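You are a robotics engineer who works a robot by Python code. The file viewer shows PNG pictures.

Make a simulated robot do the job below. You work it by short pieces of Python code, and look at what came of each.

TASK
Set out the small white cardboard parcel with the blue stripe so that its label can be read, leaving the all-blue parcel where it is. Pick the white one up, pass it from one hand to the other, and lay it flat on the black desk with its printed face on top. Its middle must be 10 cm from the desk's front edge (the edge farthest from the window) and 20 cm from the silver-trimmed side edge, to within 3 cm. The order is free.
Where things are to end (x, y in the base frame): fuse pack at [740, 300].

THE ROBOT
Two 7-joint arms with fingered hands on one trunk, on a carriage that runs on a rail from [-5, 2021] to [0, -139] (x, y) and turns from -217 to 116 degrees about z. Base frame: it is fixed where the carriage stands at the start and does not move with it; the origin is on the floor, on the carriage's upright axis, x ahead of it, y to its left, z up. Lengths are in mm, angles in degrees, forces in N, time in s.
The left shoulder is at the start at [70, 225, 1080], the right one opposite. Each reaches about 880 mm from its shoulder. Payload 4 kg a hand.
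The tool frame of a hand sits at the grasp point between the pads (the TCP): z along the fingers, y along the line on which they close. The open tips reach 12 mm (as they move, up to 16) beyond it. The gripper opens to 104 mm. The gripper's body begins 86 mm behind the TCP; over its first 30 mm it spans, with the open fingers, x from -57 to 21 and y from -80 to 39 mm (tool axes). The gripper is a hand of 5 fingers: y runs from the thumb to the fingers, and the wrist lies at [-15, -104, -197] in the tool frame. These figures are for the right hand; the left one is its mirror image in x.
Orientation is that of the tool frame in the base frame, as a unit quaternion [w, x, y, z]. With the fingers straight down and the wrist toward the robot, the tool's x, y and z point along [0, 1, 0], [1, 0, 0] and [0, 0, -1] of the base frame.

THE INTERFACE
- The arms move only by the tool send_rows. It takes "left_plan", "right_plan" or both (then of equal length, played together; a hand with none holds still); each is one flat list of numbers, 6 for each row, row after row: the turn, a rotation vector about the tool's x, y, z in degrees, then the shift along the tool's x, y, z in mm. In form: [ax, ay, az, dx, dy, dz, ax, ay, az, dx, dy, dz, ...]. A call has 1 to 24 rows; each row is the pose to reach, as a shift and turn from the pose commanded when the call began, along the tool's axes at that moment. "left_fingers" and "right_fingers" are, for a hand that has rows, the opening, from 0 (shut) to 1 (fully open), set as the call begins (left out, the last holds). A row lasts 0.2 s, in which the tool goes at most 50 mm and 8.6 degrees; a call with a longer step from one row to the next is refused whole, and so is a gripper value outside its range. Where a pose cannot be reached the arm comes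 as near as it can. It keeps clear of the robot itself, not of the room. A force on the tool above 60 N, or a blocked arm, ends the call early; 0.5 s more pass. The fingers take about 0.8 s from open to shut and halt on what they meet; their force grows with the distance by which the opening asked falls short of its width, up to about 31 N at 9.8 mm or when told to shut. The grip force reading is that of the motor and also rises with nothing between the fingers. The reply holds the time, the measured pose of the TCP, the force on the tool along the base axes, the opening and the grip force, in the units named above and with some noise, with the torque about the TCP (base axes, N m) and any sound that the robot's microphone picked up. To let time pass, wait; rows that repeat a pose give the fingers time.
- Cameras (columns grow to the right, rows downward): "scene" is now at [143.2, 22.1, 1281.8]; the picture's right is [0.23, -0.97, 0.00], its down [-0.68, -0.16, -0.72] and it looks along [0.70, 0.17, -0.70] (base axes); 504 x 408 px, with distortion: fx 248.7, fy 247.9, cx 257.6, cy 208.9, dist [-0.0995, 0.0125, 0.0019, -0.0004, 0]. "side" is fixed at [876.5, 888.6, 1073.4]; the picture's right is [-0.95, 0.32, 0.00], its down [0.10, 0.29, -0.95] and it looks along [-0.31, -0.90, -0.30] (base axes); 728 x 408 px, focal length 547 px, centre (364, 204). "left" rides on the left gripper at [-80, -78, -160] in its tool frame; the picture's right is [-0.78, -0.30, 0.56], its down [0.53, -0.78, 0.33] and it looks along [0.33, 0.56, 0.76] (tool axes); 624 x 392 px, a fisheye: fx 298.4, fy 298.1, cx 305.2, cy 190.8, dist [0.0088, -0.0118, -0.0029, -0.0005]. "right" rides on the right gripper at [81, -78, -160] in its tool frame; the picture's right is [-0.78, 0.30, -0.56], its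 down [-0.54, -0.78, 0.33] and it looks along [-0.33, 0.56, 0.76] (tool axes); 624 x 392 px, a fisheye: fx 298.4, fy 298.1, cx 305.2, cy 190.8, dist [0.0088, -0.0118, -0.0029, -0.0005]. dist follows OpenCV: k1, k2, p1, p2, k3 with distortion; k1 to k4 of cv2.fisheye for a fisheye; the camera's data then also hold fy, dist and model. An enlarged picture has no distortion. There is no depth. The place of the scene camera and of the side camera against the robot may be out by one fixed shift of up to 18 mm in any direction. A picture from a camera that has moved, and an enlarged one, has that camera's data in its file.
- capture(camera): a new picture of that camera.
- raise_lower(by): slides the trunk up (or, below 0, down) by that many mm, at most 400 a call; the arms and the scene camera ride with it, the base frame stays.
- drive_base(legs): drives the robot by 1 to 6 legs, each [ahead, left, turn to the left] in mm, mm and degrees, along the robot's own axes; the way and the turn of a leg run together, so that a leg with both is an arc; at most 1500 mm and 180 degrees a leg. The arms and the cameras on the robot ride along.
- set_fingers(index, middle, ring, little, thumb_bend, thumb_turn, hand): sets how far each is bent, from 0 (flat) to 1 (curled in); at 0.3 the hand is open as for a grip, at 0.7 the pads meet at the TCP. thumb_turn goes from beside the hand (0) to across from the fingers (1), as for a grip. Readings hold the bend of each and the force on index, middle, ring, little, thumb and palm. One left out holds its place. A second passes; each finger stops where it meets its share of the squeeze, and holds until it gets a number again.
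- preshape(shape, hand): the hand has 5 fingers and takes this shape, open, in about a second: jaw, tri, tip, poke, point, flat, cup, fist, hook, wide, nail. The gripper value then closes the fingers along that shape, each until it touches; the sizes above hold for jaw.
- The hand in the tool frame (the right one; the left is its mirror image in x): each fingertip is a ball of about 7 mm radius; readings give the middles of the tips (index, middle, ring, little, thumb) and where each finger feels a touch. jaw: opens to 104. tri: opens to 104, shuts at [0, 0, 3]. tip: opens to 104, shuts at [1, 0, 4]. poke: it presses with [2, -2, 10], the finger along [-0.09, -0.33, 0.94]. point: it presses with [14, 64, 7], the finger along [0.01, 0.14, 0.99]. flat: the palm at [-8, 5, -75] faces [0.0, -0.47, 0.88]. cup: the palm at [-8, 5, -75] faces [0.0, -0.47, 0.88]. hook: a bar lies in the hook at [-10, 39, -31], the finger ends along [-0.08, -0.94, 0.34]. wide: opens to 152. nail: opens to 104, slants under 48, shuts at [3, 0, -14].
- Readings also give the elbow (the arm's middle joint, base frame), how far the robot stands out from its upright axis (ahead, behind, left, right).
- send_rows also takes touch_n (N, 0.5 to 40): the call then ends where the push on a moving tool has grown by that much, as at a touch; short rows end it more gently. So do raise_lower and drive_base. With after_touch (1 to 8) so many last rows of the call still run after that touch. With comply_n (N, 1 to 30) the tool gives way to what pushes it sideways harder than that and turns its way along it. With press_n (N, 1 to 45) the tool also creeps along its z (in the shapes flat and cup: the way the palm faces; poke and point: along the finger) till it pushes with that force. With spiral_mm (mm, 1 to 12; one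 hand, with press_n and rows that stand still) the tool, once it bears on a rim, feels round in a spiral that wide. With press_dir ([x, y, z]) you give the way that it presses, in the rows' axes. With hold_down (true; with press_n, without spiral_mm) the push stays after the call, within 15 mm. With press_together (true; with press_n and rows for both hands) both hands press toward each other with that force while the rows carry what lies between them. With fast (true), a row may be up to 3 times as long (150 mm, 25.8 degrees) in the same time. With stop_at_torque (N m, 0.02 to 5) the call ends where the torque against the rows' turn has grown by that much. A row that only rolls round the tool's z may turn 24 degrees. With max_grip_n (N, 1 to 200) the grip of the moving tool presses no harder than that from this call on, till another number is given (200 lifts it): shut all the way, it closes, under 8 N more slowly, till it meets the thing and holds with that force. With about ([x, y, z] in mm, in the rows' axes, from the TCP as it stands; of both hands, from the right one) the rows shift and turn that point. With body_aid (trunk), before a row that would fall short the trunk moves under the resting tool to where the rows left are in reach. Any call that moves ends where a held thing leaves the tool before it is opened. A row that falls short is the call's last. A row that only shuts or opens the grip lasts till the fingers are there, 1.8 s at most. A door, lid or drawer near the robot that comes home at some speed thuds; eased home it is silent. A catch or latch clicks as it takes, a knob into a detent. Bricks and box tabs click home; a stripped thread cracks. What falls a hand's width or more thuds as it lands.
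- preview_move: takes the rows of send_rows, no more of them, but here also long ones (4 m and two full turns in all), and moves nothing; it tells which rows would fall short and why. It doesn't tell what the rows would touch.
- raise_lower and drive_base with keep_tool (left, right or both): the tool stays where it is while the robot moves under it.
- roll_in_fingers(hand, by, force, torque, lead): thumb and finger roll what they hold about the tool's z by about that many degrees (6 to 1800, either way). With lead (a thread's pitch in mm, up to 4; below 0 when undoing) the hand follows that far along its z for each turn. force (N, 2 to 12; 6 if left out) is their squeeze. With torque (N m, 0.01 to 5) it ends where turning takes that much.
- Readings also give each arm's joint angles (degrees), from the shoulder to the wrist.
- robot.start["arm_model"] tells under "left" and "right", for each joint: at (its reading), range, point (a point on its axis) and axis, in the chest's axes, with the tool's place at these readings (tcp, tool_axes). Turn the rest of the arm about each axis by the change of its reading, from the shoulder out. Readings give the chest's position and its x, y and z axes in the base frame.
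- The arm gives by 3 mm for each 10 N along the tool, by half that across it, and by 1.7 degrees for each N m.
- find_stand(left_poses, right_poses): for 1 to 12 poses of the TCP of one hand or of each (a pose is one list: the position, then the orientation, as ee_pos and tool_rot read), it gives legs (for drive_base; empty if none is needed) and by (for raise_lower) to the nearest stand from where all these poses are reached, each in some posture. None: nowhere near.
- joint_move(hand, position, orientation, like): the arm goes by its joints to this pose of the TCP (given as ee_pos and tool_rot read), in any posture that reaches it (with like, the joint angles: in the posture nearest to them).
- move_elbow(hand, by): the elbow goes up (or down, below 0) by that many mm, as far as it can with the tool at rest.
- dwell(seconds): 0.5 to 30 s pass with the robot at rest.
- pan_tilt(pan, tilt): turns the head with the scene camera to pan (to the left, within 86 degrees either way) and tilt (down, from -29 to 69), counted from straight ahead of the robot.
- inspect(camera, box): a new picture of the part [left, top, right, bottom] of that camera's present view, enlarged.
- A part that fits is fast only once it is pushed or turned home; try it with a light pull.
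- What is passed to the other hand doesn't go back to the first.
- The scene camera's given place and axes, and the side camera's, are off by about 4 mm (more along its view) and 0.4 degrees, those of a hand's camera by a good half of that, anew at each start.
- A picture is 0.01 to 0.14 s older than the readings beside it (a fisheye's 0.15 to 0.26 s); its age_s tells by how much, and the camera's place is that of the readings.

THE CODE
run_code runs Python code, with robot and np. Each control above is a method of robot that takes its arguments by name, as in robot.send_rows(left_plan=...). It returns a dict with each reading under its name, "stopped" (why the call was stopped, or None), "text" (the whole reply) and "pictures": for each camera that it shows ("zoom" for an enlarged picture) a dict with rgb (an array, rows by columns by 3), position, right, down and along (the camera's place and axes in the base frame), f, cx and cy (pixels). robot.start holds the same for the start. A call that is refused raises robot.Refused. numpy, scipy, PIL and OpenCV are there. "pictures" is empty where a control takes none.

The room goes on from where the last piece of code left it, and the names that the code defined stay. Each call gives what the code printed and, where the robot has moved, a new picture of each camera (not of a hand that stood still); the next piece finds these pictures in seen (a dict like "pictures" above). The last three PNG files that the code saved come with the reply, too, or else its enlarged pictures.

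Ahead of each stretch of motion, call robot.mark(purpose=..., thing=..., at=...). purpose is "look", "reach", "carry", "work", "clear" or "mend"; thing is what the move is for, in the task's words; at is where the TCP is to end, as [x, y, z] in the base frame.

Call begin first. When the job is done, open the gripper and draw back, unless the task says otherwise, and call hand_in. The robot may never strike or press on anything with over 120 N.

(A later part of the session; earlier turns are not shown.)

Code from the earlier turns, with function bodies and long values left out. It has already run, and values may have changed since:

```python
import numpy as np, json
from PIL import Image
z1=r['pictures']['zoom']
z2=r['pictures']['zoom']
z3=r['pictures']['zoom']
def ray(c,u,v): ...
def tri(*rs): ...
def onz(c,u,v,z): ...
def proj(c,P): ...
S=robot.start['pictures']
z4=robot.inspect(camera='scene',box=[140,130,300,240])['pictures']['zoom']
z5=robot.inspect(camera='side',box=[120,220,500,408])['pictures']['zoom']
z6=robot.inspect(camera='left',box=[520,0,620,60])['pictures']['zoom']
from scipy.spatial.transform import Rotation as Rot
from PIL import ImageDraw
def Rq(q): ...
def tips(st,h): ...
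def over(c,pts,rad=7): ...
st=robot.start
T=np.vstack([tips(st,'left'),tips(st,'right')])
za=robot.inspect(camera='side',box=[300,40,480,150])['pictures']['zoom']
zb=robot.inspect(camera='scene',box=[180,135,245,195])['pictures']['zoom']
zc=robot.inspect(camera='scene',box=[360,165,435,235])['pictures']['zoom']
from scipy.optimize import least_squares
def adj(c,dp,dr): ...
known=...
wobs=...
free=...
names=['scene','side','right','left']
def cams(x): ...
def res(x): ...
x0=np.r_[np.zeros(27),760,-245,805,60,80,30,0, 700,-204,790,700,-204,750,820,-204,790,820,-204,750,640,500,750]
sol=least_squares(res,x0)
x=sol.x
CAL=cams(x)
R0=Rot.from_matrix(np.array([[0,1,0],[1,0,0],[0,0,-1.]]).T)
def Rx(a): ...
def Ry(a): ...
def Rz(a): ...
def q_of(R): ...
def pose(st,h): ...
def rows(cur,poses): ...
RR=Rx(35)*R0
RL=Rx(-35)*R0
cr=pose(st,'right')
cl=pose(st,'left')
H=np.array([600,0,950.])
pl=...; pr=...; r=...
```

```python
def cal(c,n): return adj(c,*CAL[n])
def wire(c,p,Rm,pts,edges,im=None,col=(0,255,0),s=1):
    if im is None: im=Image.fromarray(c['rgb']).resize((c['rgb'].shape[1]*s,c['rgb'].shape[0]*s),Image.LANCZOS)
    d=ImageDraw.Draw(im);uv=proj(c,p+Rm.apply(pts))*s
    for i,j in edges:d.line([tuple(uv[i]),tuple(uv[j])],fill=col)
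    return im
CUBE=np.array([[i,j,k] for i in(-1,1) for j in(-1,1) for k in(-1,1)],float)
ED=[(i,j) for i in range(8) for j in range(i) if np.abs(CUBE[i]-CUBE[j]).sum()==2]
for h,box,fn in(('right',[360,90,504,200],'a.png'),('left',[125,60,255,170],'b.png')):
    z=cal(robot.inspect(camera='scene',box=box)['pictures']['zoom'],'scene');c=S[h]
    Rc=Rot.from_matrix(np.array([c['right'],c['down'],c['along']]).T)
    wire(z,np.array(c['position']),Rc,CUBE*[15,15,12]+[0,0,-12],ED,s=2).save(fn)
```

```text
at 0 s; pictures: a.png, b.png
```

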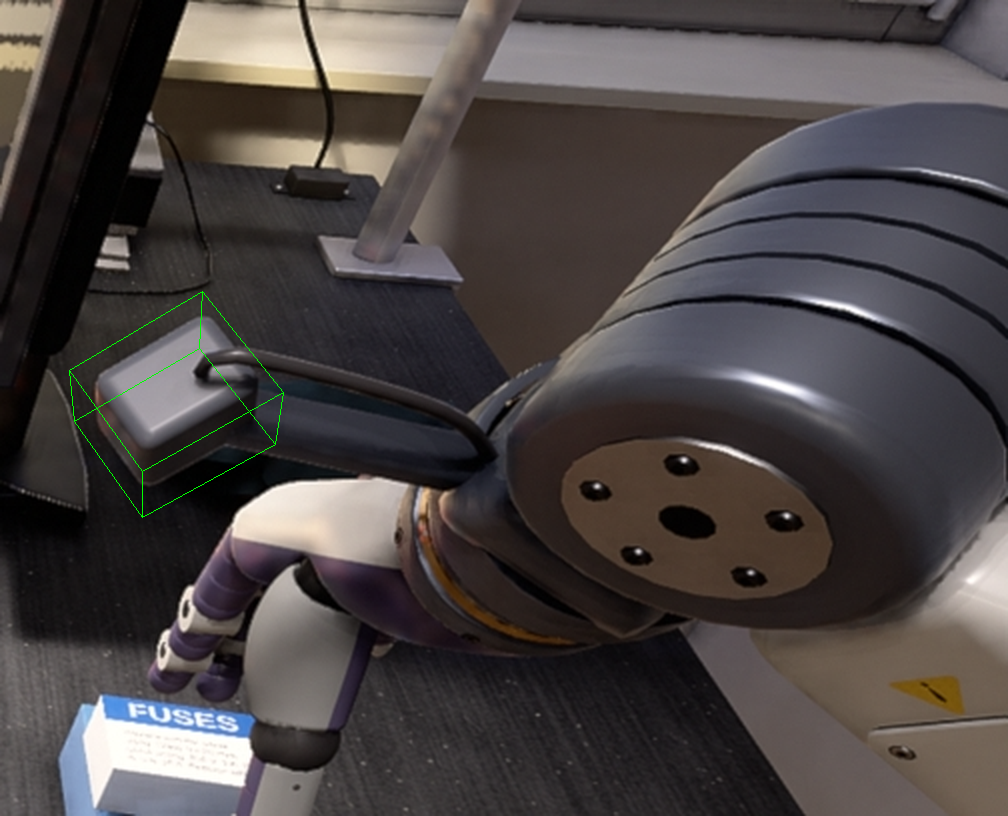

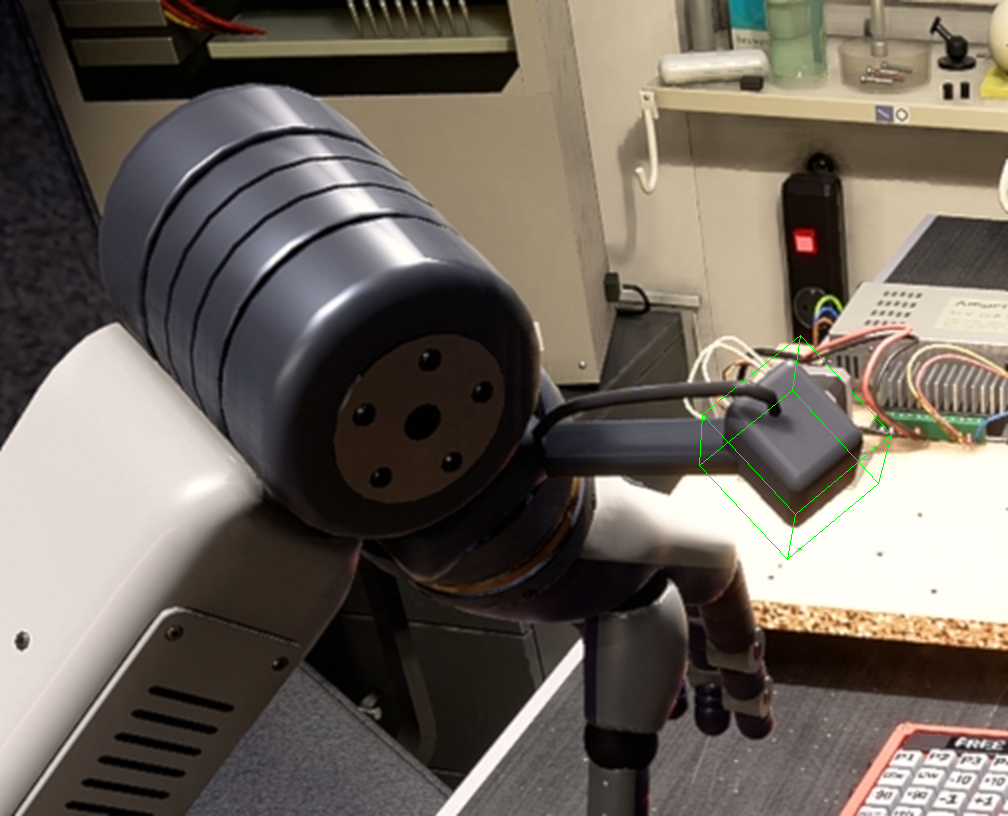

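```python
RR=Rx(33)*R0; RL=Rx(-33)*R0
robot.mark(purpose='reach',thing='white parcel with the blue stripe',at=[759,-261,817])
r=robot.preshape(shape='tri',hand='right');print(r['text'])
```

```text
clock: 0.9
left_ee_pos: [578.6, 234.6, 962.1]
left_tool_rot: [0.0, 0.707, 0.707, 0.0]
left_contact_force: [-0.1, -0.3, 0.6]
left_ft_torque: [0.01, 0.01, -0.02]
left_gripper_width: 103.6
left_gripper_force: 0.0
left_shape: jaw
left_bend: [0.3, 0.3, 0.3, 0.3, 0.3, 0.97]
left_finger forces: [0.0, 0.0, 0.0, 0.0, 0.0, 0.0]
left_fingertips: [[-5.8, 58.4, 2.8], [11.2, 59.0, 4.0], [28.2, 59.3, -0.2], [43.3, 56.6, -19.0], [0.2, -58.7, 2.3]]
left_joint angles: [57.6, 38.2, -30.1, 109.7, 44.6, -105.1, 37.0]
left_elbow: [307.8, 428.4, 950.2]
right_ee_pos: [541.6, -164.2, 975.5]
right_tool_rot: [0.0, 0.708, 0.707, -0.001]
right_contact_force: [-0.5, -0.4, -0.3]
right_ft_torque: [0.0, -0.02, 0.01]
right_gripper_width: 101.9
right_gripper_force: 0.1
right_shape: tri
right_bend: [0.31, 0.3, 0.92, 0.92, 0.3, 0.97]
right_finger forces: [0.0, 0.0, 0.0, 0.1, 0.1, 0.0]
right_fingertips: [[7.9, 57.2, 3.2], [-9.5, 59.6, 4.2], [-25.4, -6.1, -49.9], [-36.2, -8.6, -55.6], [0.0, -58.7, 2.0]]
right_joint angles: [75.2, 42.0, -54.3, 116.5, -124.4, 101.6, -121.1]
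right_elbow: [328.2, -440.0, 1024.7]
trunk travel left (down, up): [-575.0, 365.0]
robot x, y, heading: [4.4, 3.2, -0.1]
stands out: [655.0, 228.0, 2241.0, 517.0]
chest position: [-0.6, 0.0, 1080.2]
chest axes: [[1.0, 0.0, 0.0], [0.0, 1.0, 0.0], [0.0, 0.0, 1.0]]
head pan, tilt: [13.4, 44.2]
at 1 s; pictures: scene, side
```

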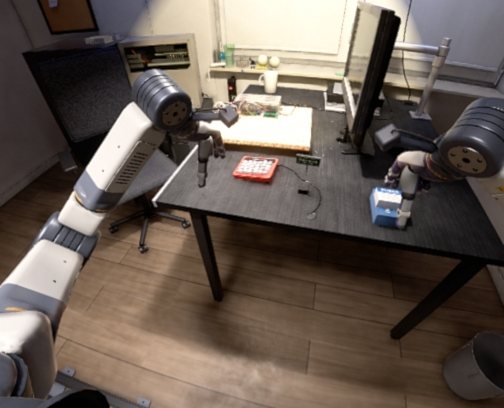

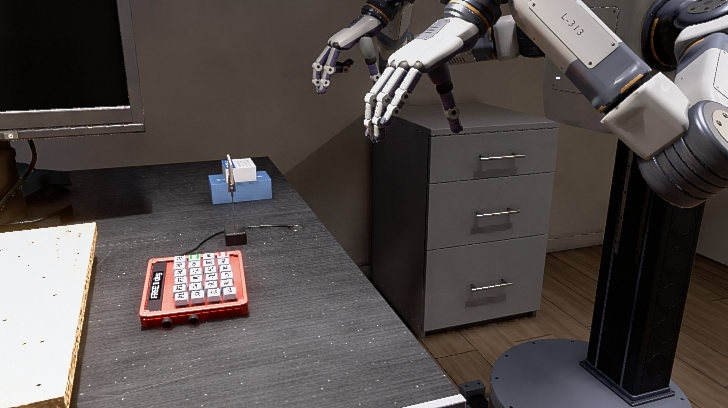

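```python
from scipy.spatial.transform import Slerp
def bez(P,t):
    P=[np.array(p,float) for p in P]
    while len(P)>1:P=[a*(1-t)+b*t for a,b in zip(P[:-1],P[1:])]
    return P[0]
def path(P,Ra,Rb,n,rot=(0,1)):
    ts=np.linspace(0,1,400);pts=np.array([bez(P,t) for t in ts])
    s=np.r_[0,np.cumsum(np.linalg.norm(np.diff(pts,axis=0),axis=1))];s/=max(s[-1],1e-9)
    sl=Slerp([0,1],Rot.concatenate([Ra,Rb]));out=[]
    for i in range(1,n+1):
        u=(1-np.cos(np.pi*i/n))/2
        out.append((bez(P,np.interp(u,s,ts)),sl(float(np.clip((u-rot[0])/(rot[1]-rot[0]),0,1)))))
    return out
def steps(cur,ps):
    a=[cur]+ps
    return max(np.linalg.norm(b[0]-c[0]) for b,c in zip(a,a[1:])).round(1),max(np.degrees((b[1].inv()*c[1]).magnitude()) for b,c in zip(a,a[1:])).round(1)
def show(r,hs=('left','right')):
    print('stopped',r['stopped'])
    for l in r['text'].split('\n'):
        if (l.startswith('left') and 'left' not in hs) or (l.startswith('right') and 'right' not in hs):continue
        if l.startswith(('stands','chest axes','head pan','robot x')):continue
        print(l)
cr=pose(r,'right')
G=np.array([759.4,-262,817]);pre=G-55*RR.apply([0,0,1])
ps=path([cr[0],[680,-260,950],pre],cr[1],RR,10);print(steps(cr,ps))
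r=robot.send_rows(right_plan=rows(cr,ps));show(r,['right']);cr=ps[-1]
```

```text
(np.float64(43.5), np.float64(5.1))
stopped None
clock: 3.5
right_ee_pos: [760.8, -290.5, 863.1]
right_tool_rot: [-0.201, 0.677, 0.679, 0.202]
right_contact_force: [0.8, 0.8, -0.1]
right_ft_torque: [0.0, 0.0, -0.02]
right_gripper_width: 101.9
right_gripper_force: 0.1
right_shape: tri
right_bend: [0.31, 0.3, 0.95, 0.96, 0.3, 0.97]
right_finger forces: [0.0, 0.0, 0.0, 0.0, 0.1, 0.0]
right_fingertips: [[7.9, 57.2, 3.2], [-9.5, 59.6, 4.2], [-25.2, -6.8, -55.7], [-36.0, -8.4, -59.9], [-0.3, -60.4, 2.1]]
right_joint angles: [65.9, 34.8, -41.9, 49.1, -99.1, 60.4, -171.7]
right_elbow: [338.4, -408.9, 976.3]
right joints allow a turn about the tool's z of: [70.0, 0.0]
trunk travel left (down, up): [-575.0, 365.0]
chest position: [-0.6, 0.1, 1080.2]
at 3 s; pictures: scene, right, side
```

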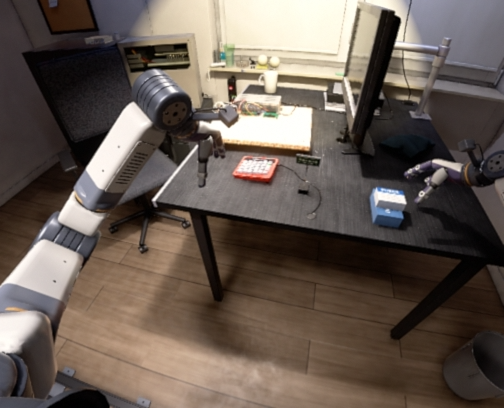

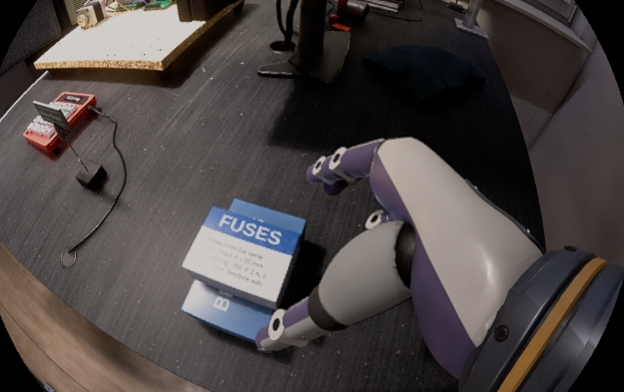

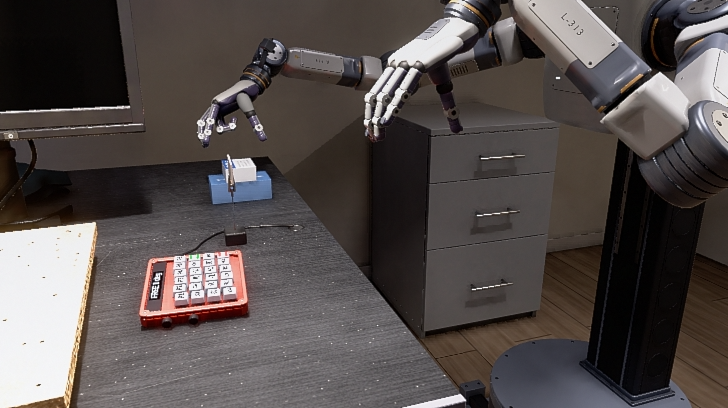

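```python
B=x[27:34].copy()
z7=robot.inspect(camera='right',box=[170,190,330,350])['pictures']['zoom']
wire(z7,B[:3],Rz(B[6]),CUBE*B[3:6]/2,ED,s=2).save('a.png')
z8=cal(robot.inspect(camera='side',box=[170,90,310,220])['pictures']['zoom'],'side')
im=over(z8,tips(r,'right'));wire(z8,B[:3],Rz(B[6]),CUBE*B[3:6]/2,ED,im=im).save('b.png')
for H in ([600,0,950],[620,0,930],[560,0,950]):
    H=np.array(H,float)
    pv=robot.preview_move(right_plan=rows(cr,[(G,RR),(G+[0,0,60],RR),(H+[0,-20,0],RR),(H+[0,-80,80],RR)]));print(pv['text'])
```

```text
every row is in reach
right fingertips at the last pose, as now bent (base frame): [[658.0, -71.0, 1032.0], [659.0, -85.0, 1022.0], [593.0, -131.0, 1063.0], [592.0, -143.0, 1062.0], [540.0, -79.0, 1029.0]]
every row is in reach
right fingertips at the last pose, as now bent (base frame): [[678.0, -71.0, 1012.0], [679.0, -85.0, 1002.0], [613.0, -131.0, 1043.0], [612.0, -143.0, 1042.0], [560.0, -79.0, 1009.0]]
every row is in reach
right fingertips at the last pose, as now bent (base frame): [[618.0, -71.0, 1032.0], [619.0, -85.0, 1022.0], [553.0, -131.0, 1063.0], [552.0, -143.0, 1062.0], [500.0, -79.0, 1029.0]]
at 3 s; pictures: scene, side, a.png, b.png
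```

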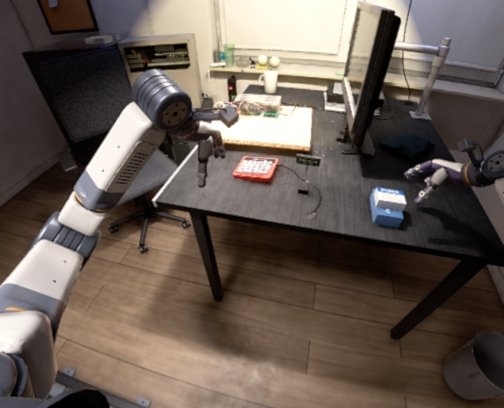

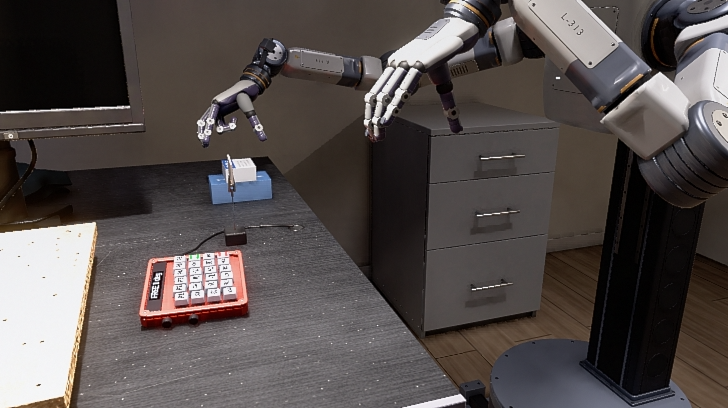

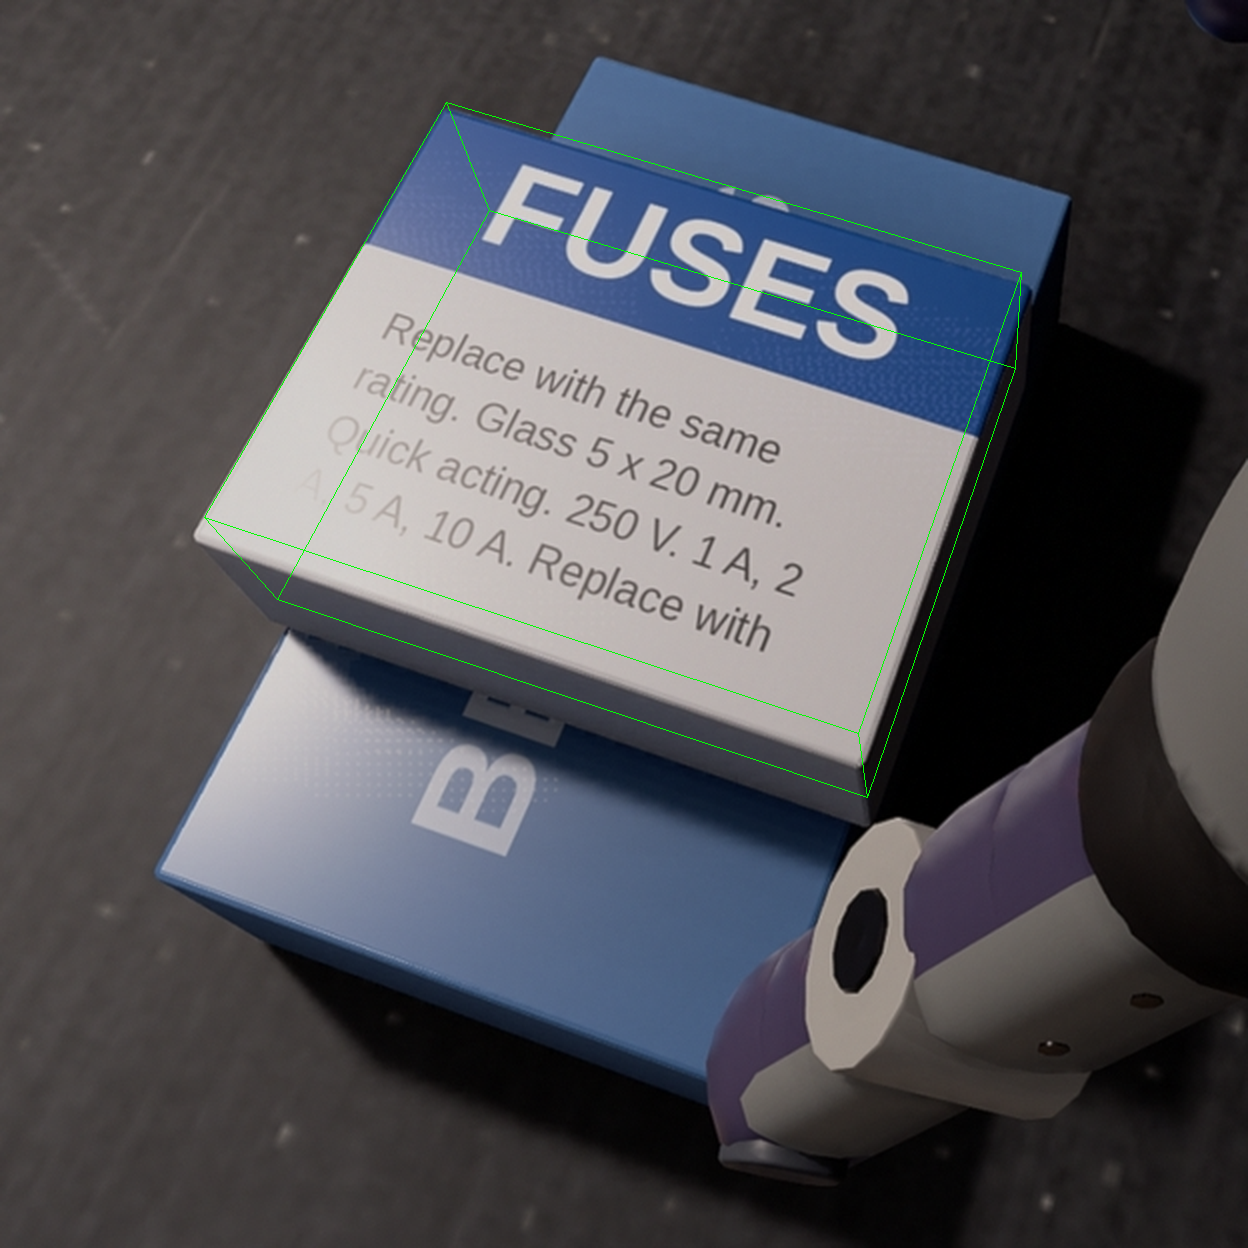

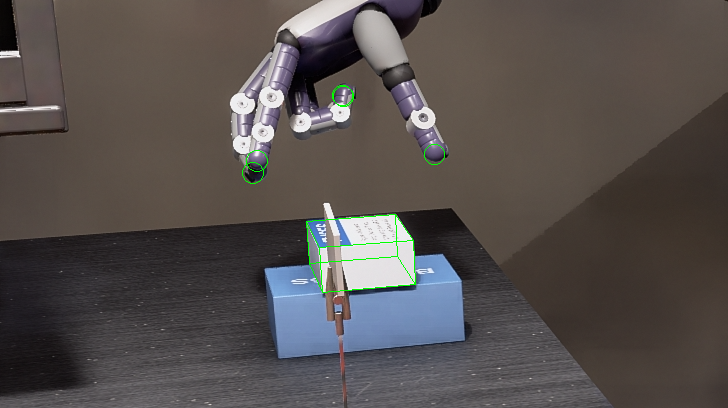

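```python
o7=[(445,107,(1,1,1)),(1032,287,(1,-1,1)),(864,767,(-1,-1,1)),(193,537,(-1,1,1)),(870,826,(-1,-1,-1)),(273,622,(-1,1,-1))]
Rst=Rq(st['right_tool_rot']);Rnow=Rq(r['right_tool_rot']);M=Rnow*Rst.inv()
def res2(y):
    x=y[:-6];rr=list(res(x));dp,dr=cams(x)['right'];b=x[27:34]
    c=adj(z7,M.apply(dp)+y[-6:-3],M.apply(dr)+y[-3:])
    for u,v,s in o7:
        o,d=ray(c,u/2,v/2);P=b[:3]+Rz(b[6]).apply(np.array(s)*b[3:6]/2);rr.extend(np.cross(P-o,d)/0.3)
    rr.extend(y[-6:-3]/0.7);rr.extend(y[-3:]/0.15)
    return np.array(rr)
s2=least_squares(res2,np.r_[x,np.zeros(6)]);x2=s2.x[:-6]
print(s2.cost,cams(x2));print('box',x2[27:34]);print(x2[34:].reshape(-1,3))
CAL=cams(x2);B=x2[27:34].copy()
```

```text
43.96037381552485 {'scene': (array([-6.57, -3.88, 14.69]), array([0.02, 0.11, 0.15])), 'side': (array([-5.37, -6.11,  9.72]), array([-0.08,  0.15, -0.1 ])), 'right': (array([ 2.49, -0.42, -3.05]), array([-0.05,  0.03, -0.07])), 'left': (array([ 1.43,  0.5 , -0.06]), array([ 0.13, -0.15, -0.03]))}
box [ 758.97 -241.93  808.33   59.2    79.12   29.22    0.41]
[[ 699.89 -203.28  794.89]
 [ 699.1  -204.75  752.84]
 [ 818.79 -204.79  793.03]
 [ 818.42 -204.75  752.42]
 [ 637.29  497.55  753.08]]
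at 3 s; pictures: none, as the robot has not moved
```

```python
G=np.array([759,-266,816.5]);RG=Rz(0.4)*RR
robot.mark(purpose='reach',thing='white parcel with the blue stripe',at=list(G))
ps=path([cr[0],G],cr[1],RG,5);print(steps(cr,ps))
r=robot.send_rows(right_plan=rows(cr,ps),right_fingers=0.85);cr=ps[-1]
show(r,['right'])
ok=r['stopped'] is None and np.linalg.norm(np.array(r['right_ee_pos'])-G)<3 and np.linalg.norm(r['right_contact_force'])<4
if ok:
    r=robot.send_rows(right_plan=[0]*6,right_fingers=0,max_grip_n=14);show(r,['right'])
print(tips(r,'right'))
z9=robot.inspect(camera='right',box=[210,160,390,340])['pictures']['zoom']
wire(z9,B[:3],Rz(B[6]),CUBE*B[3:6]/2,ED,s=1).save('a.png')
z8=cal(robot.inspect(camera='side',box=[180,120,300,215])['pictures']['zoom'],'side')
im=over(z8,tips(r,'right'));wire(z8,B[:3],Rz(B[6]),CUBE*B[3:6]/2,ED,im=im).save('b.png')
```

```text
(np.float64(16.5), np.float64(0.1))
stopped None
clock: 4.8
right_ee_pos: [760.6, -263.9, 817.4]
right_tool_rot: [-0.2, 0.676, 0.679, 0.202]
right_contact_force: [0.2, -1.6, -0.2]
right_ft_torque: [-0.01, 0.0, -0.03]
right_gripper_width: 86.7
right_gripper_force: 0.1
right_shape: tri
right_bend: [0.36, 0.36, 0.95, 0.96, 0.37, 0.98]
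right_finger forces: [0.0, 0.0, 0.0, 0.0, 0.0, 0.0]
right_fingertips: [[7.8, 50.9, 3.7], [-9.2, 51.3, 2.4], [-25.2, -6.8, -55.7], [-36.7, -7.7, -62.5], [-0.1, -52.4, 3.1]]
right_joint angles: [61.6, 32.8, -43.0, 49.9, -99.9, 55.2, -171.3]
right_elbow: [333.5, -398.4, 952.8]
right joints allow a turn about the tool's z of: [80.0, 0.0]
trunk travel left (down, up): [-575.0, 365.0]
chest position: [-0.6, 0.1, 1080.2]
stopped None
clock: 6.3
right_ee_pos: [760.5, -264.2, 817.6]
right_tool_rot: [-0.2, 0.676, 0.679, 0.202]
right_contact_force: [0.3, 0.1, -0.3]
right_mean force: [-0.1, -0.07, 0.01]
right_ft_torque: [-0.03, 0.01, 0.0]
right_gripper_width: 54.7
right_gripper_force: 14.5
right_shape: tri
right_bend: [0.49, 0.49, 0.96, 0.97, 0.49, 1.0]
right_finger forces: [5.0, 4.6, 0.0, 0.0, 9.6, 0.1]
right_fingertips: [[9.1, 34.6, 3.4], [-8.5, 34.3, 4.0], [-25.4, -6.9, -58.1], [-36.6, -6.2, -63.6], [-0.1, -36.4, 2.8]]
right_touch: [[9.4, 30.0, 4.1], [-8.4, 28.6, 3.6], -, -, [-0.1, -29.7, 2.8]]
right_joint angles: [61.6, 32.9, -43.0, 49.9, -100.0, 55.3, -171.3]
right_elbow: [333.5, -398.4, 952.8]
right joints allow a turn about the tool's z of: [80.0, 0.0]
trunk travel left (down, up): [-575.0, 365.0]
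chest position: [-0.6, 0.0, 1080.2]
[[ 795.06 -254.61  819.85]
 [ 794.85 -269.03  809.75]
 [ 753.64 -317.2   852.42]
 [ 754.38 -329.58  850.93]
 [ 724.11 -262.88  815.06]]
at 6 s; pictures: scene, right, side, a.png, b.png
```

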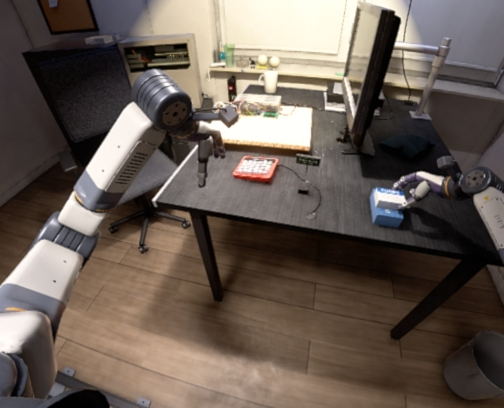

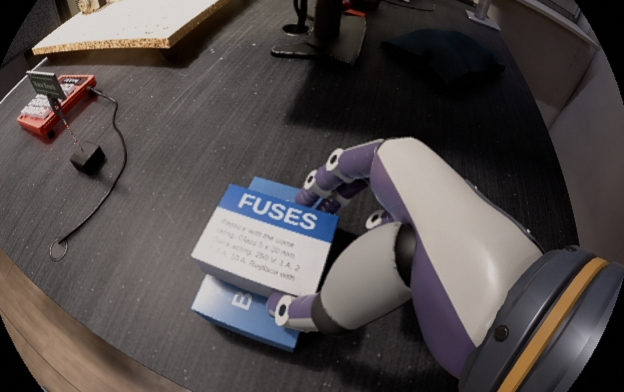

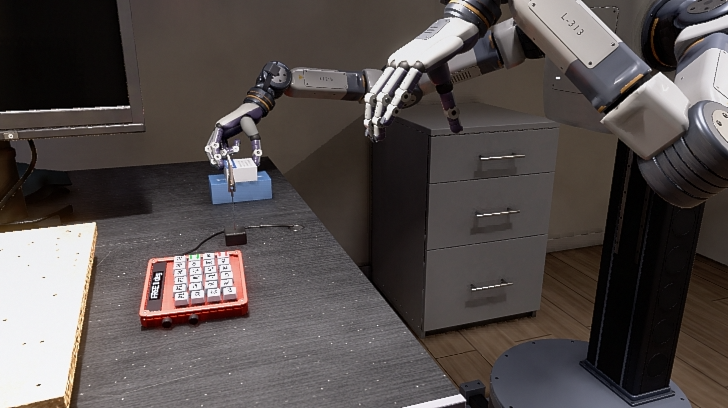

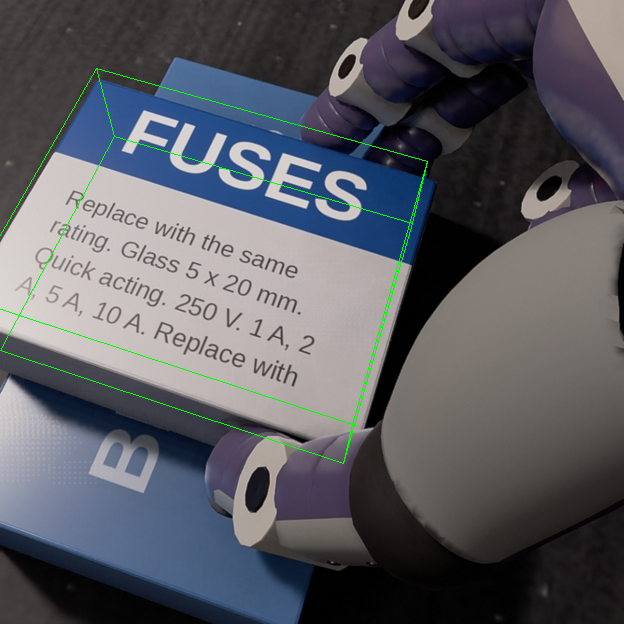

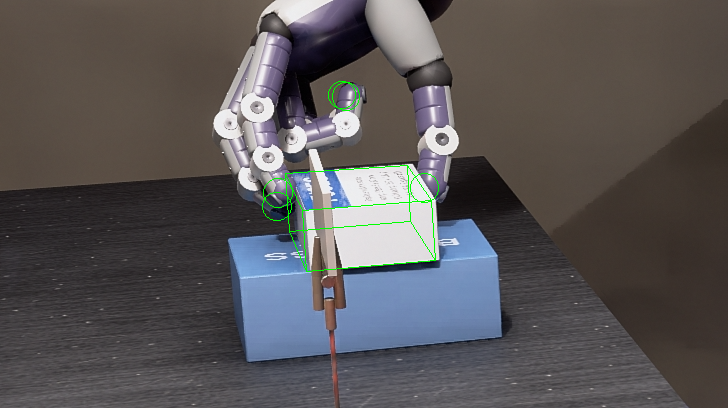

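```python
grip_state=r
HR=np.array([600,-22,950.]);HLpre=np.array([600,22,948.])-60*RL.apply([0,0,1])
cl=pose(r,'left')
n=14
psr=path([cr[0],cr[0]+[0,0,120],[680,-160,955],HR],cr[1],RR,n)
psl=[cl]*4+path([cl[0],[590,140,1005],HLpre],cl[1],RL,n-4)
print(steps(cr,psr),steps(cl,psl))
pv=robot.preview_move(right_plan=rows(cr,psr),left_plan=rows(cl,psl));print(pv['text'])
if 'every row is in reach' in pv['text']:
    robot.mark(purpose='carry',thing='white parcel with the blue stripe, to the handover',at=list(HR))
    r=robot.send_rows(right_plan=rows(cr,psr),left_plan=rows(cl,psl));cr=psr[-1];cl=psl[-1]
    if r['stopped'] is None:
        robot.mark(purpose='reach',thing='white parcel with the blue stripe, in the right hand',at=[600,22,948])
        r=robot.preshape(shape='tri',hand='left')
    show(r)
```

```text
(np.float64(40.1), np.float64(0.0)) (np.float64(28.8), np.float64(5.1))
every row is in reach
left fingertips at the last pose, as now bent (base frame): [[658.0, 49.0, 999.0], [659.0, 63.0, 989.0], [660.0, 79.0, 983.0], [657.0, 102.0, 991.0], [541.0, 55.0, 997.0]]
right fingertips at the last pose, as now bent (base frame): [[634.0, -12.0, 952.0], [634.0, -26.0, 943.0], [593.0, -74.0, 986.0], [593.0, -86.0, 984.0], [564.0, -20.0, 948.0]]
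stopped None
clock: 10.5
left_ee_pos: [600.0, 55.6, 999.6]
left_tool_rot: [0.2, 0.678, 0.677, -0.202]
left_contact_force: [0.0, 0.3, 0.3]
left_ft_torque: [0.03, 0.0, -0.02]
left_gripper_width: 102.0
left_gripper_force: 0.1
left_shape: tri
left_bend: [0.31, 0.3, 0.94, 0.93, 0.3, 0.97]
left_finger forces: [0.0, 0.0, 0.0, 0.1, 0.0, 0.0]
left_fingertips: [[-9.0, 57.7, 2.3], [9.1, 59.4, 2.9], [25.0, -7.5, -53.0], [36.3, -8.9, -57.3], [0.2, -58.7, 2.3]]
left_joint angles: [57.1, 20.8, -28.3, 104.4, 48.0, -92.2, 57.7]
left_elbow: [349.3, 337.4, 923.6]
right_ee_pos: [600.7, -22.1, 950.9]
right_tool_rot: [-0.199, 0.676, 0.68, 0.203]
right_contact_force: [0.2, 0.2, -0.2]
right_ft_torque: [-0.03, 0.0, 0.03]
right_gripper_width: 53.7
right_gripper_force: 13.9
right_shape: tri
right_bend: [0.49, 0.5, 1.0, 1.0, 0.5, 1.0]
right_finger forces: [7.1, 6.5, 0.0, 0.0, 13.8, 0.0]
right_fingertips: [[9.1, 34.6, 3.4], [-8.6, 33.8, 4.1], [-25.2, -5.1, -64.3], [-36.7, -4.8, -70.6], [-0.1, -36.4, 2.8]]
right_touch: [[9.3, 29.2, 4.0], [-8.9, 28.9, 3.9], -, -, [0.2, -31.6, 2.9]]
right_joint angles: [64.2, 30.7, -51.1, 105.1, -127.4, 74.4, -109.0]
right_elbow: [347.9, -385.4, 960.2]
trunk travel left (down, up): [-575.0, 365.0]
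chest position: [0.8, 0.3, 1080.0]
at 11 s; pictures: scene, right, left, side
```

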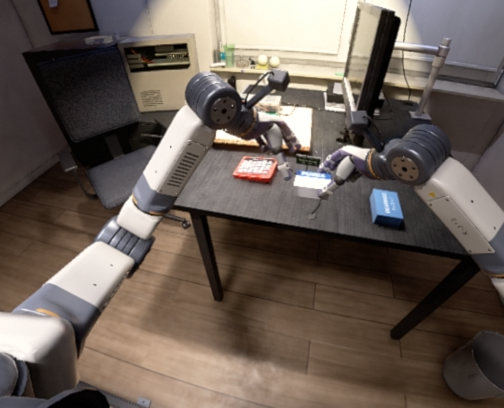

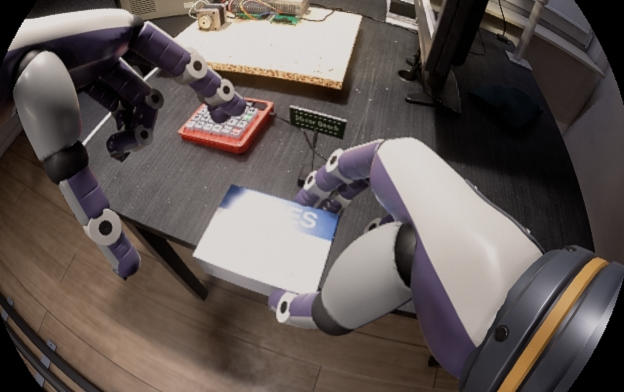

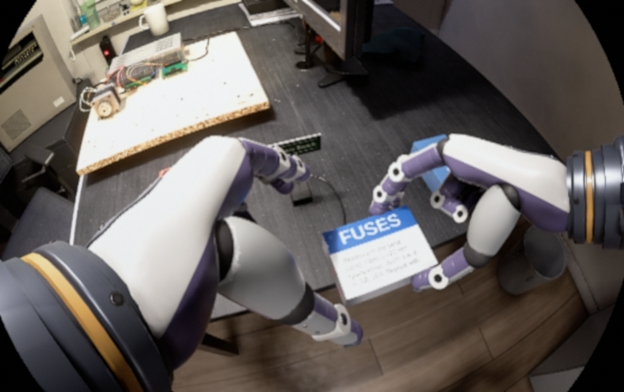

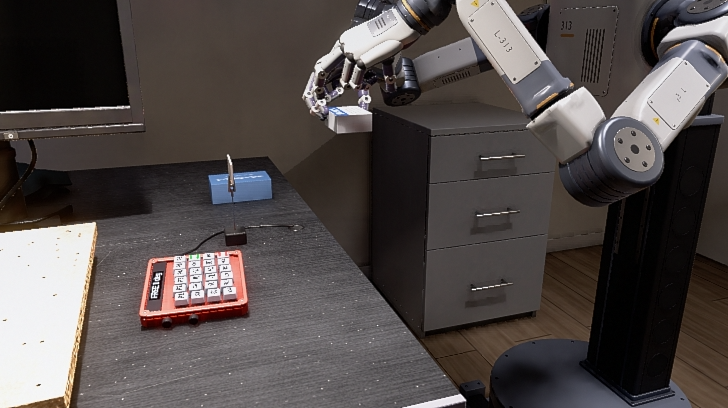

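```python
pg,Rg=pose(grip_state,'right');pn,Rn=pose(r,'right')
Bc=pn+(Rn*Rg.inv()).apply(B[:3]-pg);BR=Rn*Rg.inv()*Rz(B[6]);print(Bc,BR.as_euler('xyz',degrees=True))
y1=robot.inspect(camera='left',box=[305,180,455,330])['pictures']['zoom']
y2=robot.inspect(camera='side',box=[300,80,400,145])['pictures']['zoom']
y3=robot.inspect(camera='right',box=[180,165,350,335])['pictures']['zoom']
y4=robot.inspect(camera='scene',box=[275,150,355,210])['pictures']['zoom']
wire(y1,Bc,BR,CUBE*B[3:6]/2,ED,s=2).save('a.png')
wire(cal(y2,'side'),Bc,BR,CUBE*B[3:6]/2,ED,s=2).save('b.png')
wire(cal(y4,'scene'),Bc,BR,CUBE*B[3:6]/2,ED,s=2).save('c.png')
```

```text
[599.18   0.17 941.62] [-0.02 -0.18  0.44]
at 11 s; pictures: a.png, b.png, c.png
```

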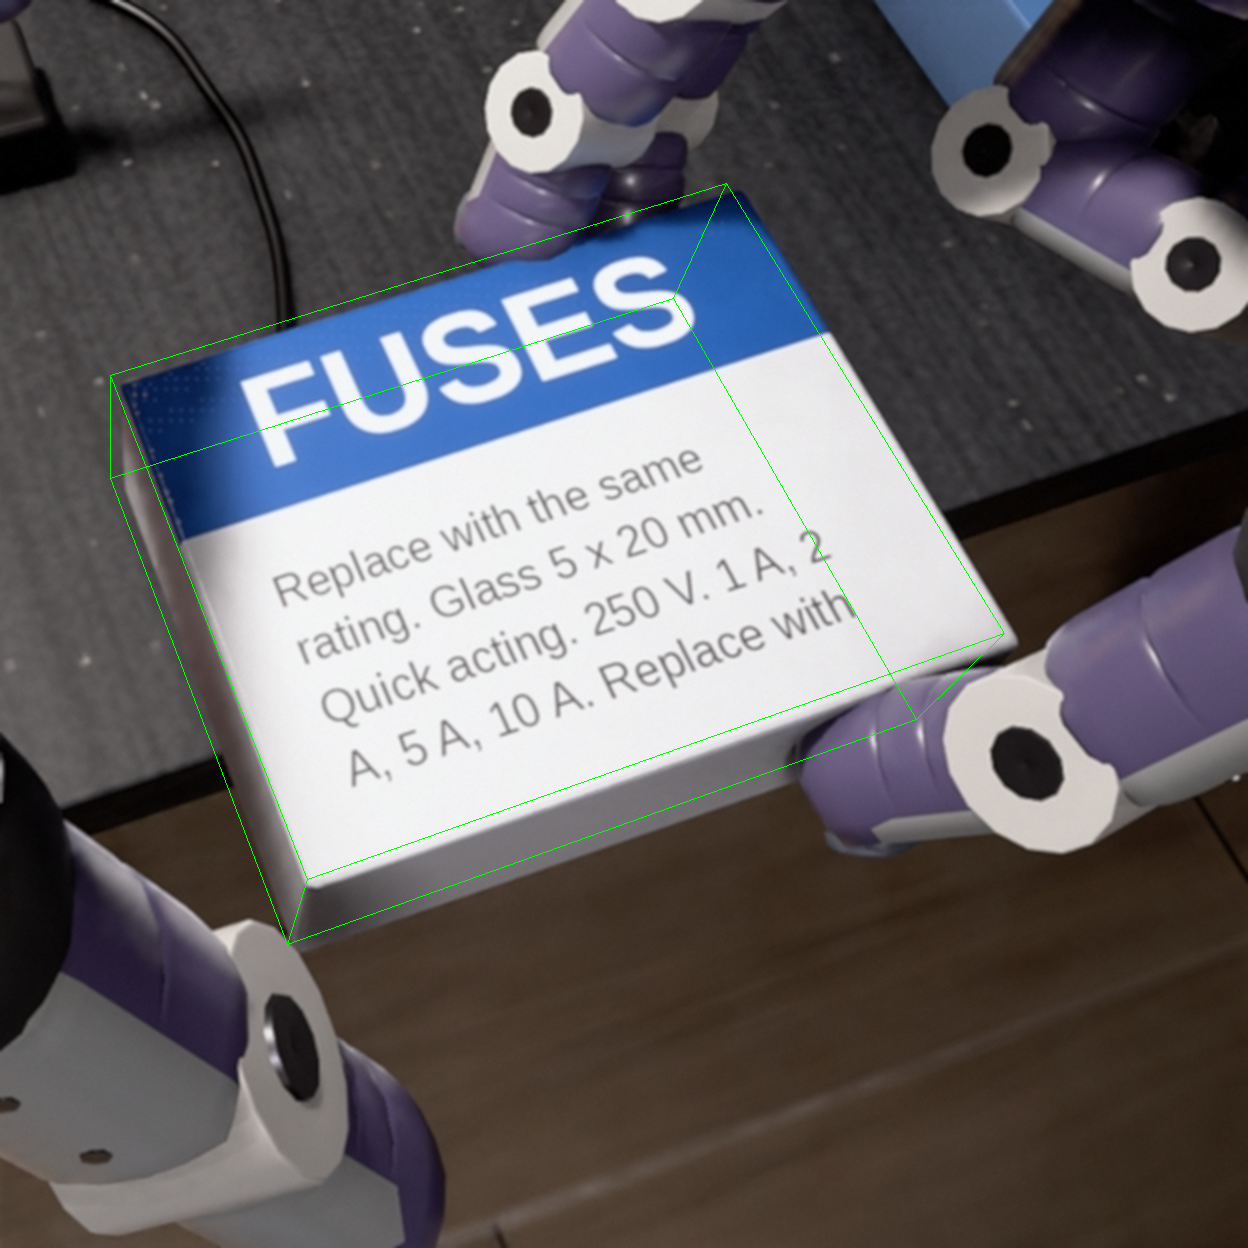

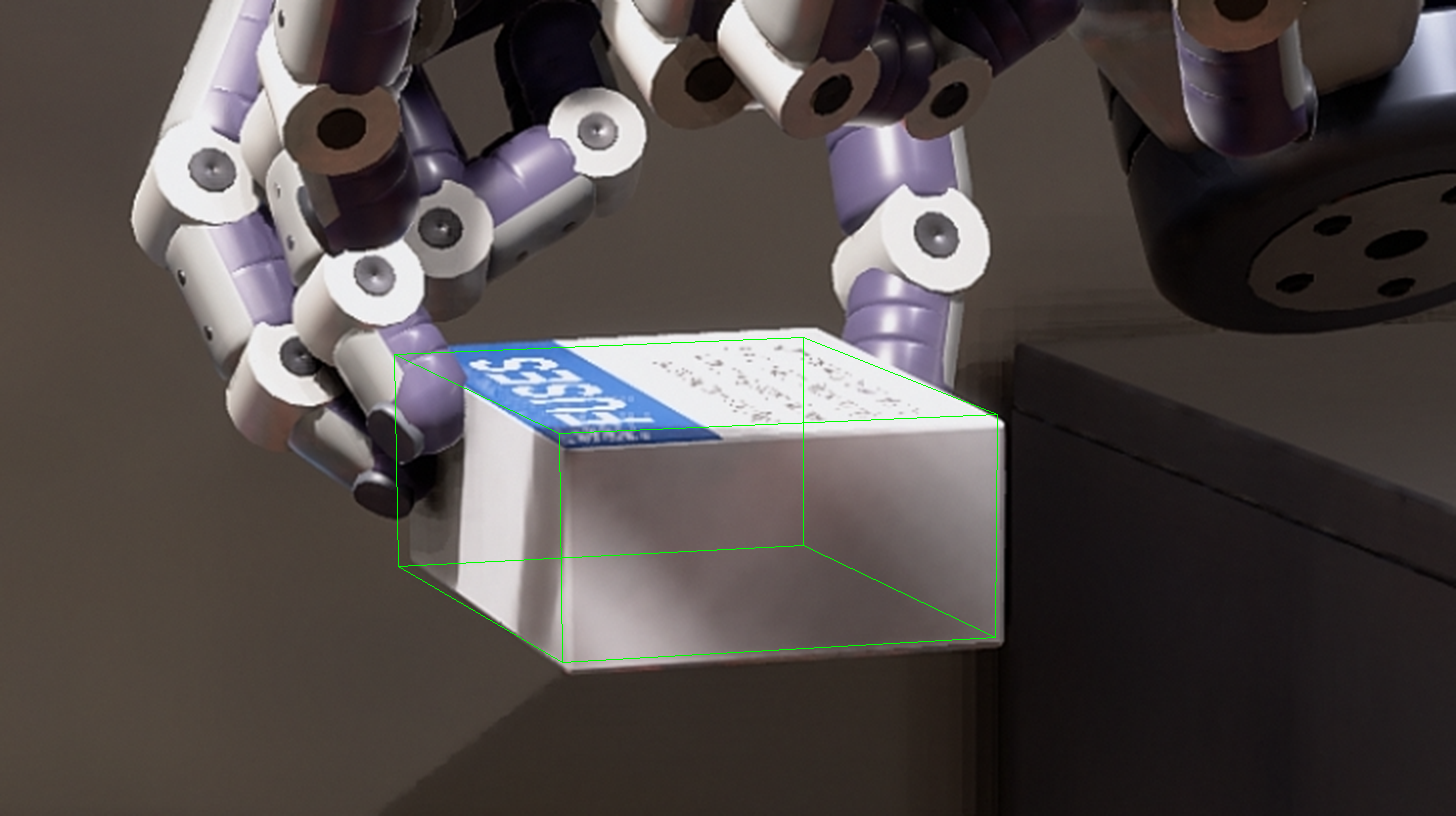

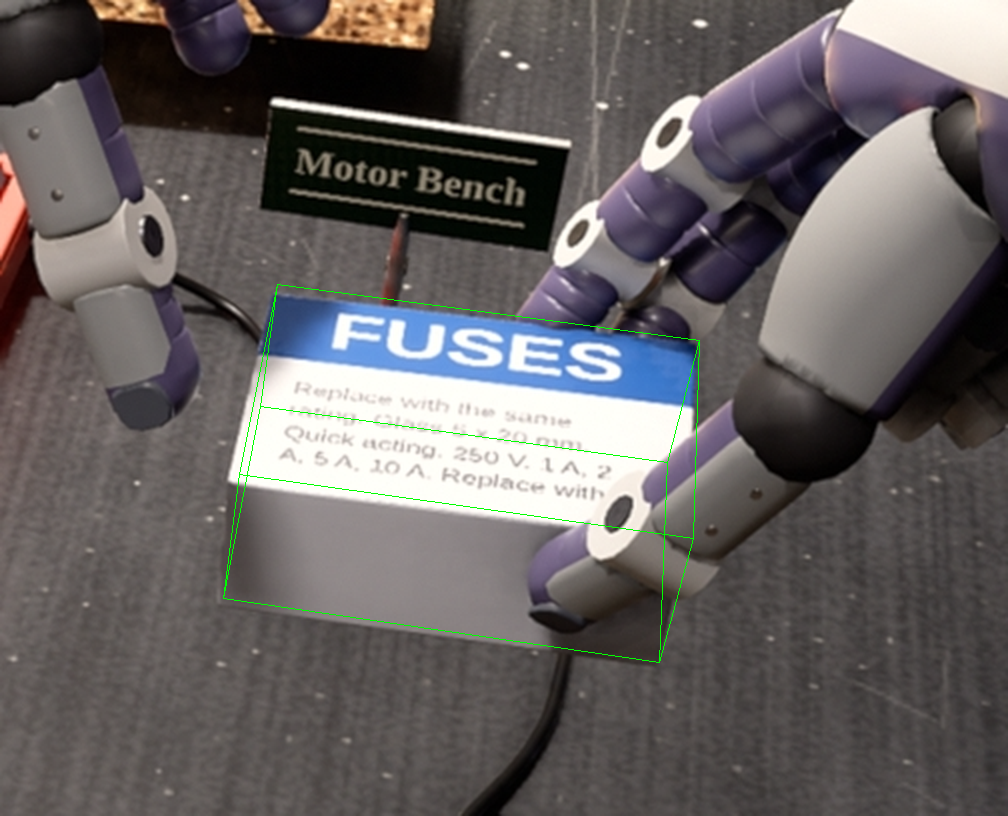

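```python
def fitbox(obs,c0,R_0):
    def f(p):
        out=[]
        for c,u,v,s,w in obs:
            o,d=ray(c,u,v);P=p[:3]+Rot.from_euler('xyz',p[3:],degrees=True).apply(np.array(s)*B[3:6]/2);out.extend(np.cross(P-o,d)*w)
        return np.array(out)
    s=least_squares(f,np.r_[c0,R_0.as_euler('xyz',degrees=True)]);return s.x,np.abs(s.fun).max()
a=cal(y2,'side');b=cal(y4,'scene')
oL=[(y1,120/2,384/2,(1,1,1),1),(y1,742/2,190/2,(1,-1,1),1),(y1,1020/2,644/2,(-1,-1,1),1),(y1,312/2,889/2,(-1,1,1),1),(y1,297/2,953/2,(-1,1,-1),1),(y1,125/2,487/2,(1,1,-1),1)]
oS=[(a,567/2,447/2,(1,1,1),1),(a,1004/2,424/2,(-1,1,1),1),(a,1003/2,644/2,(-1,1,-1),1),(a,568/2,673/2,(1,1,-1),1),(a,816/2,328/2,(-1,-1,1),1),(a,410/2,560/2,(1,-1,-1),1)]
oC=[(b,275/2,295/2,(1,1,1),1),(b,229/2,483/2,(-1,1,1),1),(b,700/2,341/2,(1,-1,1),1),(b,655/2,660/2,(-1,-1,-1),1),(b,220/2,608/2,(-1,1,-1),1)]
for o in (oL,oS+oC,oL+oS+oC):print(fitbox(o,Bc,BR))
P,_=fitbox(oL+oS+oC,Bc,BR)
BR2=Rot.from_euler('xyz',P[3:],degrees=True)
print('right tips in box',BR2.inv().apply(tips(r,'right')-P[:3]))
```

```text
(array([597.66,  -0.6 , 941.87,  -1.31,   0.43,  -0.26]), np.float64(0.0977659621724527))
(array([597.93,   0.59, 941.55,  -1.9 ,   0.34,  -0.29]), np.float64(0.6360088077877677))
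(array([597.73,  -0.06, 941.63,  -1.9 ,   0.36,  -0.35]), np.float64(1.1247919857006963))
right tips in box [[ 37.52 -12.58  11.45]
 [ 37.   -26.7    0.73]
 [ -2.03 -79.84  46.78]
 [ -1.58 -92.87  45.37]
 [-33.33 -21.14   5.71]]
at 11 s; pictures: none, as the robot has not moved
```

```python
BR2=Rot.from_euler('xyz',[-1.7,0.3,-0.3],degrees=True);Bc2=np.array([597.7,-0.2,941.7])
GL=Bc2+BR2.apply([0.7,23,5.5]);RGL=BR2*RL
robot.mark(purpose='reach',thing='white parcel with the blue stripe, in the right hand',at=list(GL))
cl=pose(r,'left')
ps=path([cl[0],GL],cl[1],RGL,5);print(GL,steps(cl,ps))
r=robot.send_rows(left_plan=rows(cl,ps),left_fingers=0.85);cl=ps[-1]
show(r,['left']);print(r['right_contact_force'],r['right_finger forces'])
ok=r['stopped'] is None and np.linalg.norm(np.array(r['left_ee_pos'])-GL)<3 and np.linalg.norm(r['left_contact_force'])<4
if ok:
    r=robot.send_rows(left_plan=[0]*6,left_fingers=0,max_grip_n=14);show(r)
print(BR2.inv().apply(tips(r,'left')-Bc2))
y1=robot.inspect(camera='left',box=[240,150,440,350])['pictures']['zoom']
y2=robot.inspect(camera='side',box=[300,80,400,145])['pictures']['zoom']
y4=robot.inspect(camera='scene',box=[265,145,355,210])['pictures']['zoom']
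wire(y1,Bc2,BR2,CUBE*B[3:6]/2,ED,s=1).save('a.png')
wire(cal(y2,'side'),Bc2,BR2,CUBE*B[3:6]/2,ED,s=1).save('b.png')
wire(cal(y4,'scene'),Bc2,BR2,CUBE*B[3:6]/2,ED,s=1).save('c.png')
```

```text
[598.55  22.95 946.51] (np.float64(19.3), np.float64(0.5))
stopped None
clock: 12.0
left_ee_pos: [597.8, 23.9, 944.6]
left_tool_rot: [0.21, 0.677, 0.674, -0.211]
left_contact_force: [0.2, 1.1, -0.4]
left_ft_torque: [-0.01, -0.02, 0.0]
left_gripper_width: 89.0
left_gripper_force: 0.0
left_shape: tri
left_bend: [0.36, 0.36, 0.95, 0.96, 0.36, 0.98]
left_finger forces: [0.0, 0.0, 0.1, 0.0, 0.0, 0.1]
left_fingertips: [[-8.9, 50.8, 3.9], [9.1, 51.3, 3.9], [25.4, -6.9, -55.8], [35.3, -9.4, -61.3], [-0.2, -52.4, 3.4]]
left_joint angles: [50.5, 18.7, -31.5, 105.4, 42.6, -85.7, 58.9]
left_elbow: [332.5, 325.5, 887.2]
left joints allow a turn about the tool's z of: [200.0, -130.0]
trunk travel left (down, up): [-575.0, 365.0]
chest position: [0.8, 0.4, 1080.0]
[0.3, -0.1, -0.8] [7.2, 6.5, 0.0, 0.0, 13.7, 0.1]
stopped None
clock: 14.4
left_ee_pos: [598.0, 24.0, 944.7]
left_tool_rot: [0.21, 0.677, 0.674, -0.211]
left_contact_force: [1.1, -0.3, 0.0]
left_mean force: [0.43, 0.12, -0.11]
left_ft_torque: [0.01, -0.01, 0.0]
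left_gripper_width: 53.6
left_gripper_force: 14.4
left_shape: tri
left_bend: [0.49, 0.49, 0.99, 1.0, 0.49, 1.0]
left_finger forces: [7.0, 7.3, 0.0, 0.0, 13.6, 0.0]
left_fingertips: [[-9.3, 33.8, 3.7], [7.8, 34.1, 4.2], [24.3, -7.8, -62.6], [35.4, -7.1, -67.6], [-0.4, -35.6, 3.2]]
left_touch: [[-8.7, 29.4, 3.8], [7.4, 28.6, 3.9], -, -, [-0.4, -29.7, 3.6]]
left_joint angles: [50.5, 18.7, -31.5, 105.4, 42.5, -85.7, 59.0]
left_elbow: [332.5, 325.5, 887.2]
right_ee_pos: [600.6, -22.1, 950.6]
right_tool_rot: [-0.198, 0.677, 0.68, 0.201]
right_contact_force: [-0.3, -0.2, -0.8]
right_mean force: [-0.49, -0.07, -0.3]
right_ft_torque: [0.0, 0.01, 0.03]
right_gripper_width: 53.4
right_gripper_force: 14.5
right_shape: tri
right_bend: [0.49, 0.5, 1.0, 1.0, 0.5, 1.0]
right_finger forces: [7.0, 6.4, 0.1, 0.0, 14.2, 0.1]
right_fingertips: [[9.1, 34.6, 3.4], [-8.6, 33.8, 4.1], [-25.2, -5.1, -64.3], [-36.7, -4.8, -70.6], [-0.1, -36.4, 2.8]]
right_touch: [[9.0, 28.5, 4.5], [-9.6, 29.5, 3.7], -, -, [0.2, -30.8, 3.4]]
right_joint angles: [64.1, 30.7, -51.1, 105.1, -127.3, 74.4, -109.1]
right_elbow: [347.9, -385.4, 960.2]
left joints allow a turn about the tool's z of: [200.0, -130.0]
trunk travel left (down, up): [-575.0, 365.0]
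chest position: [0.9, 0.3, 1080.0]
[[ 33.95  14.3    5.84]
 [ 34.29  28.39  -3.87]
 [ -7.88  78.51  43.02]
 [ -7.18  90.55  41.19]
 [-35.43  22.     1.06]]
at 14 s; pictures: scene, left, side, a.png, b.png, c.png
```

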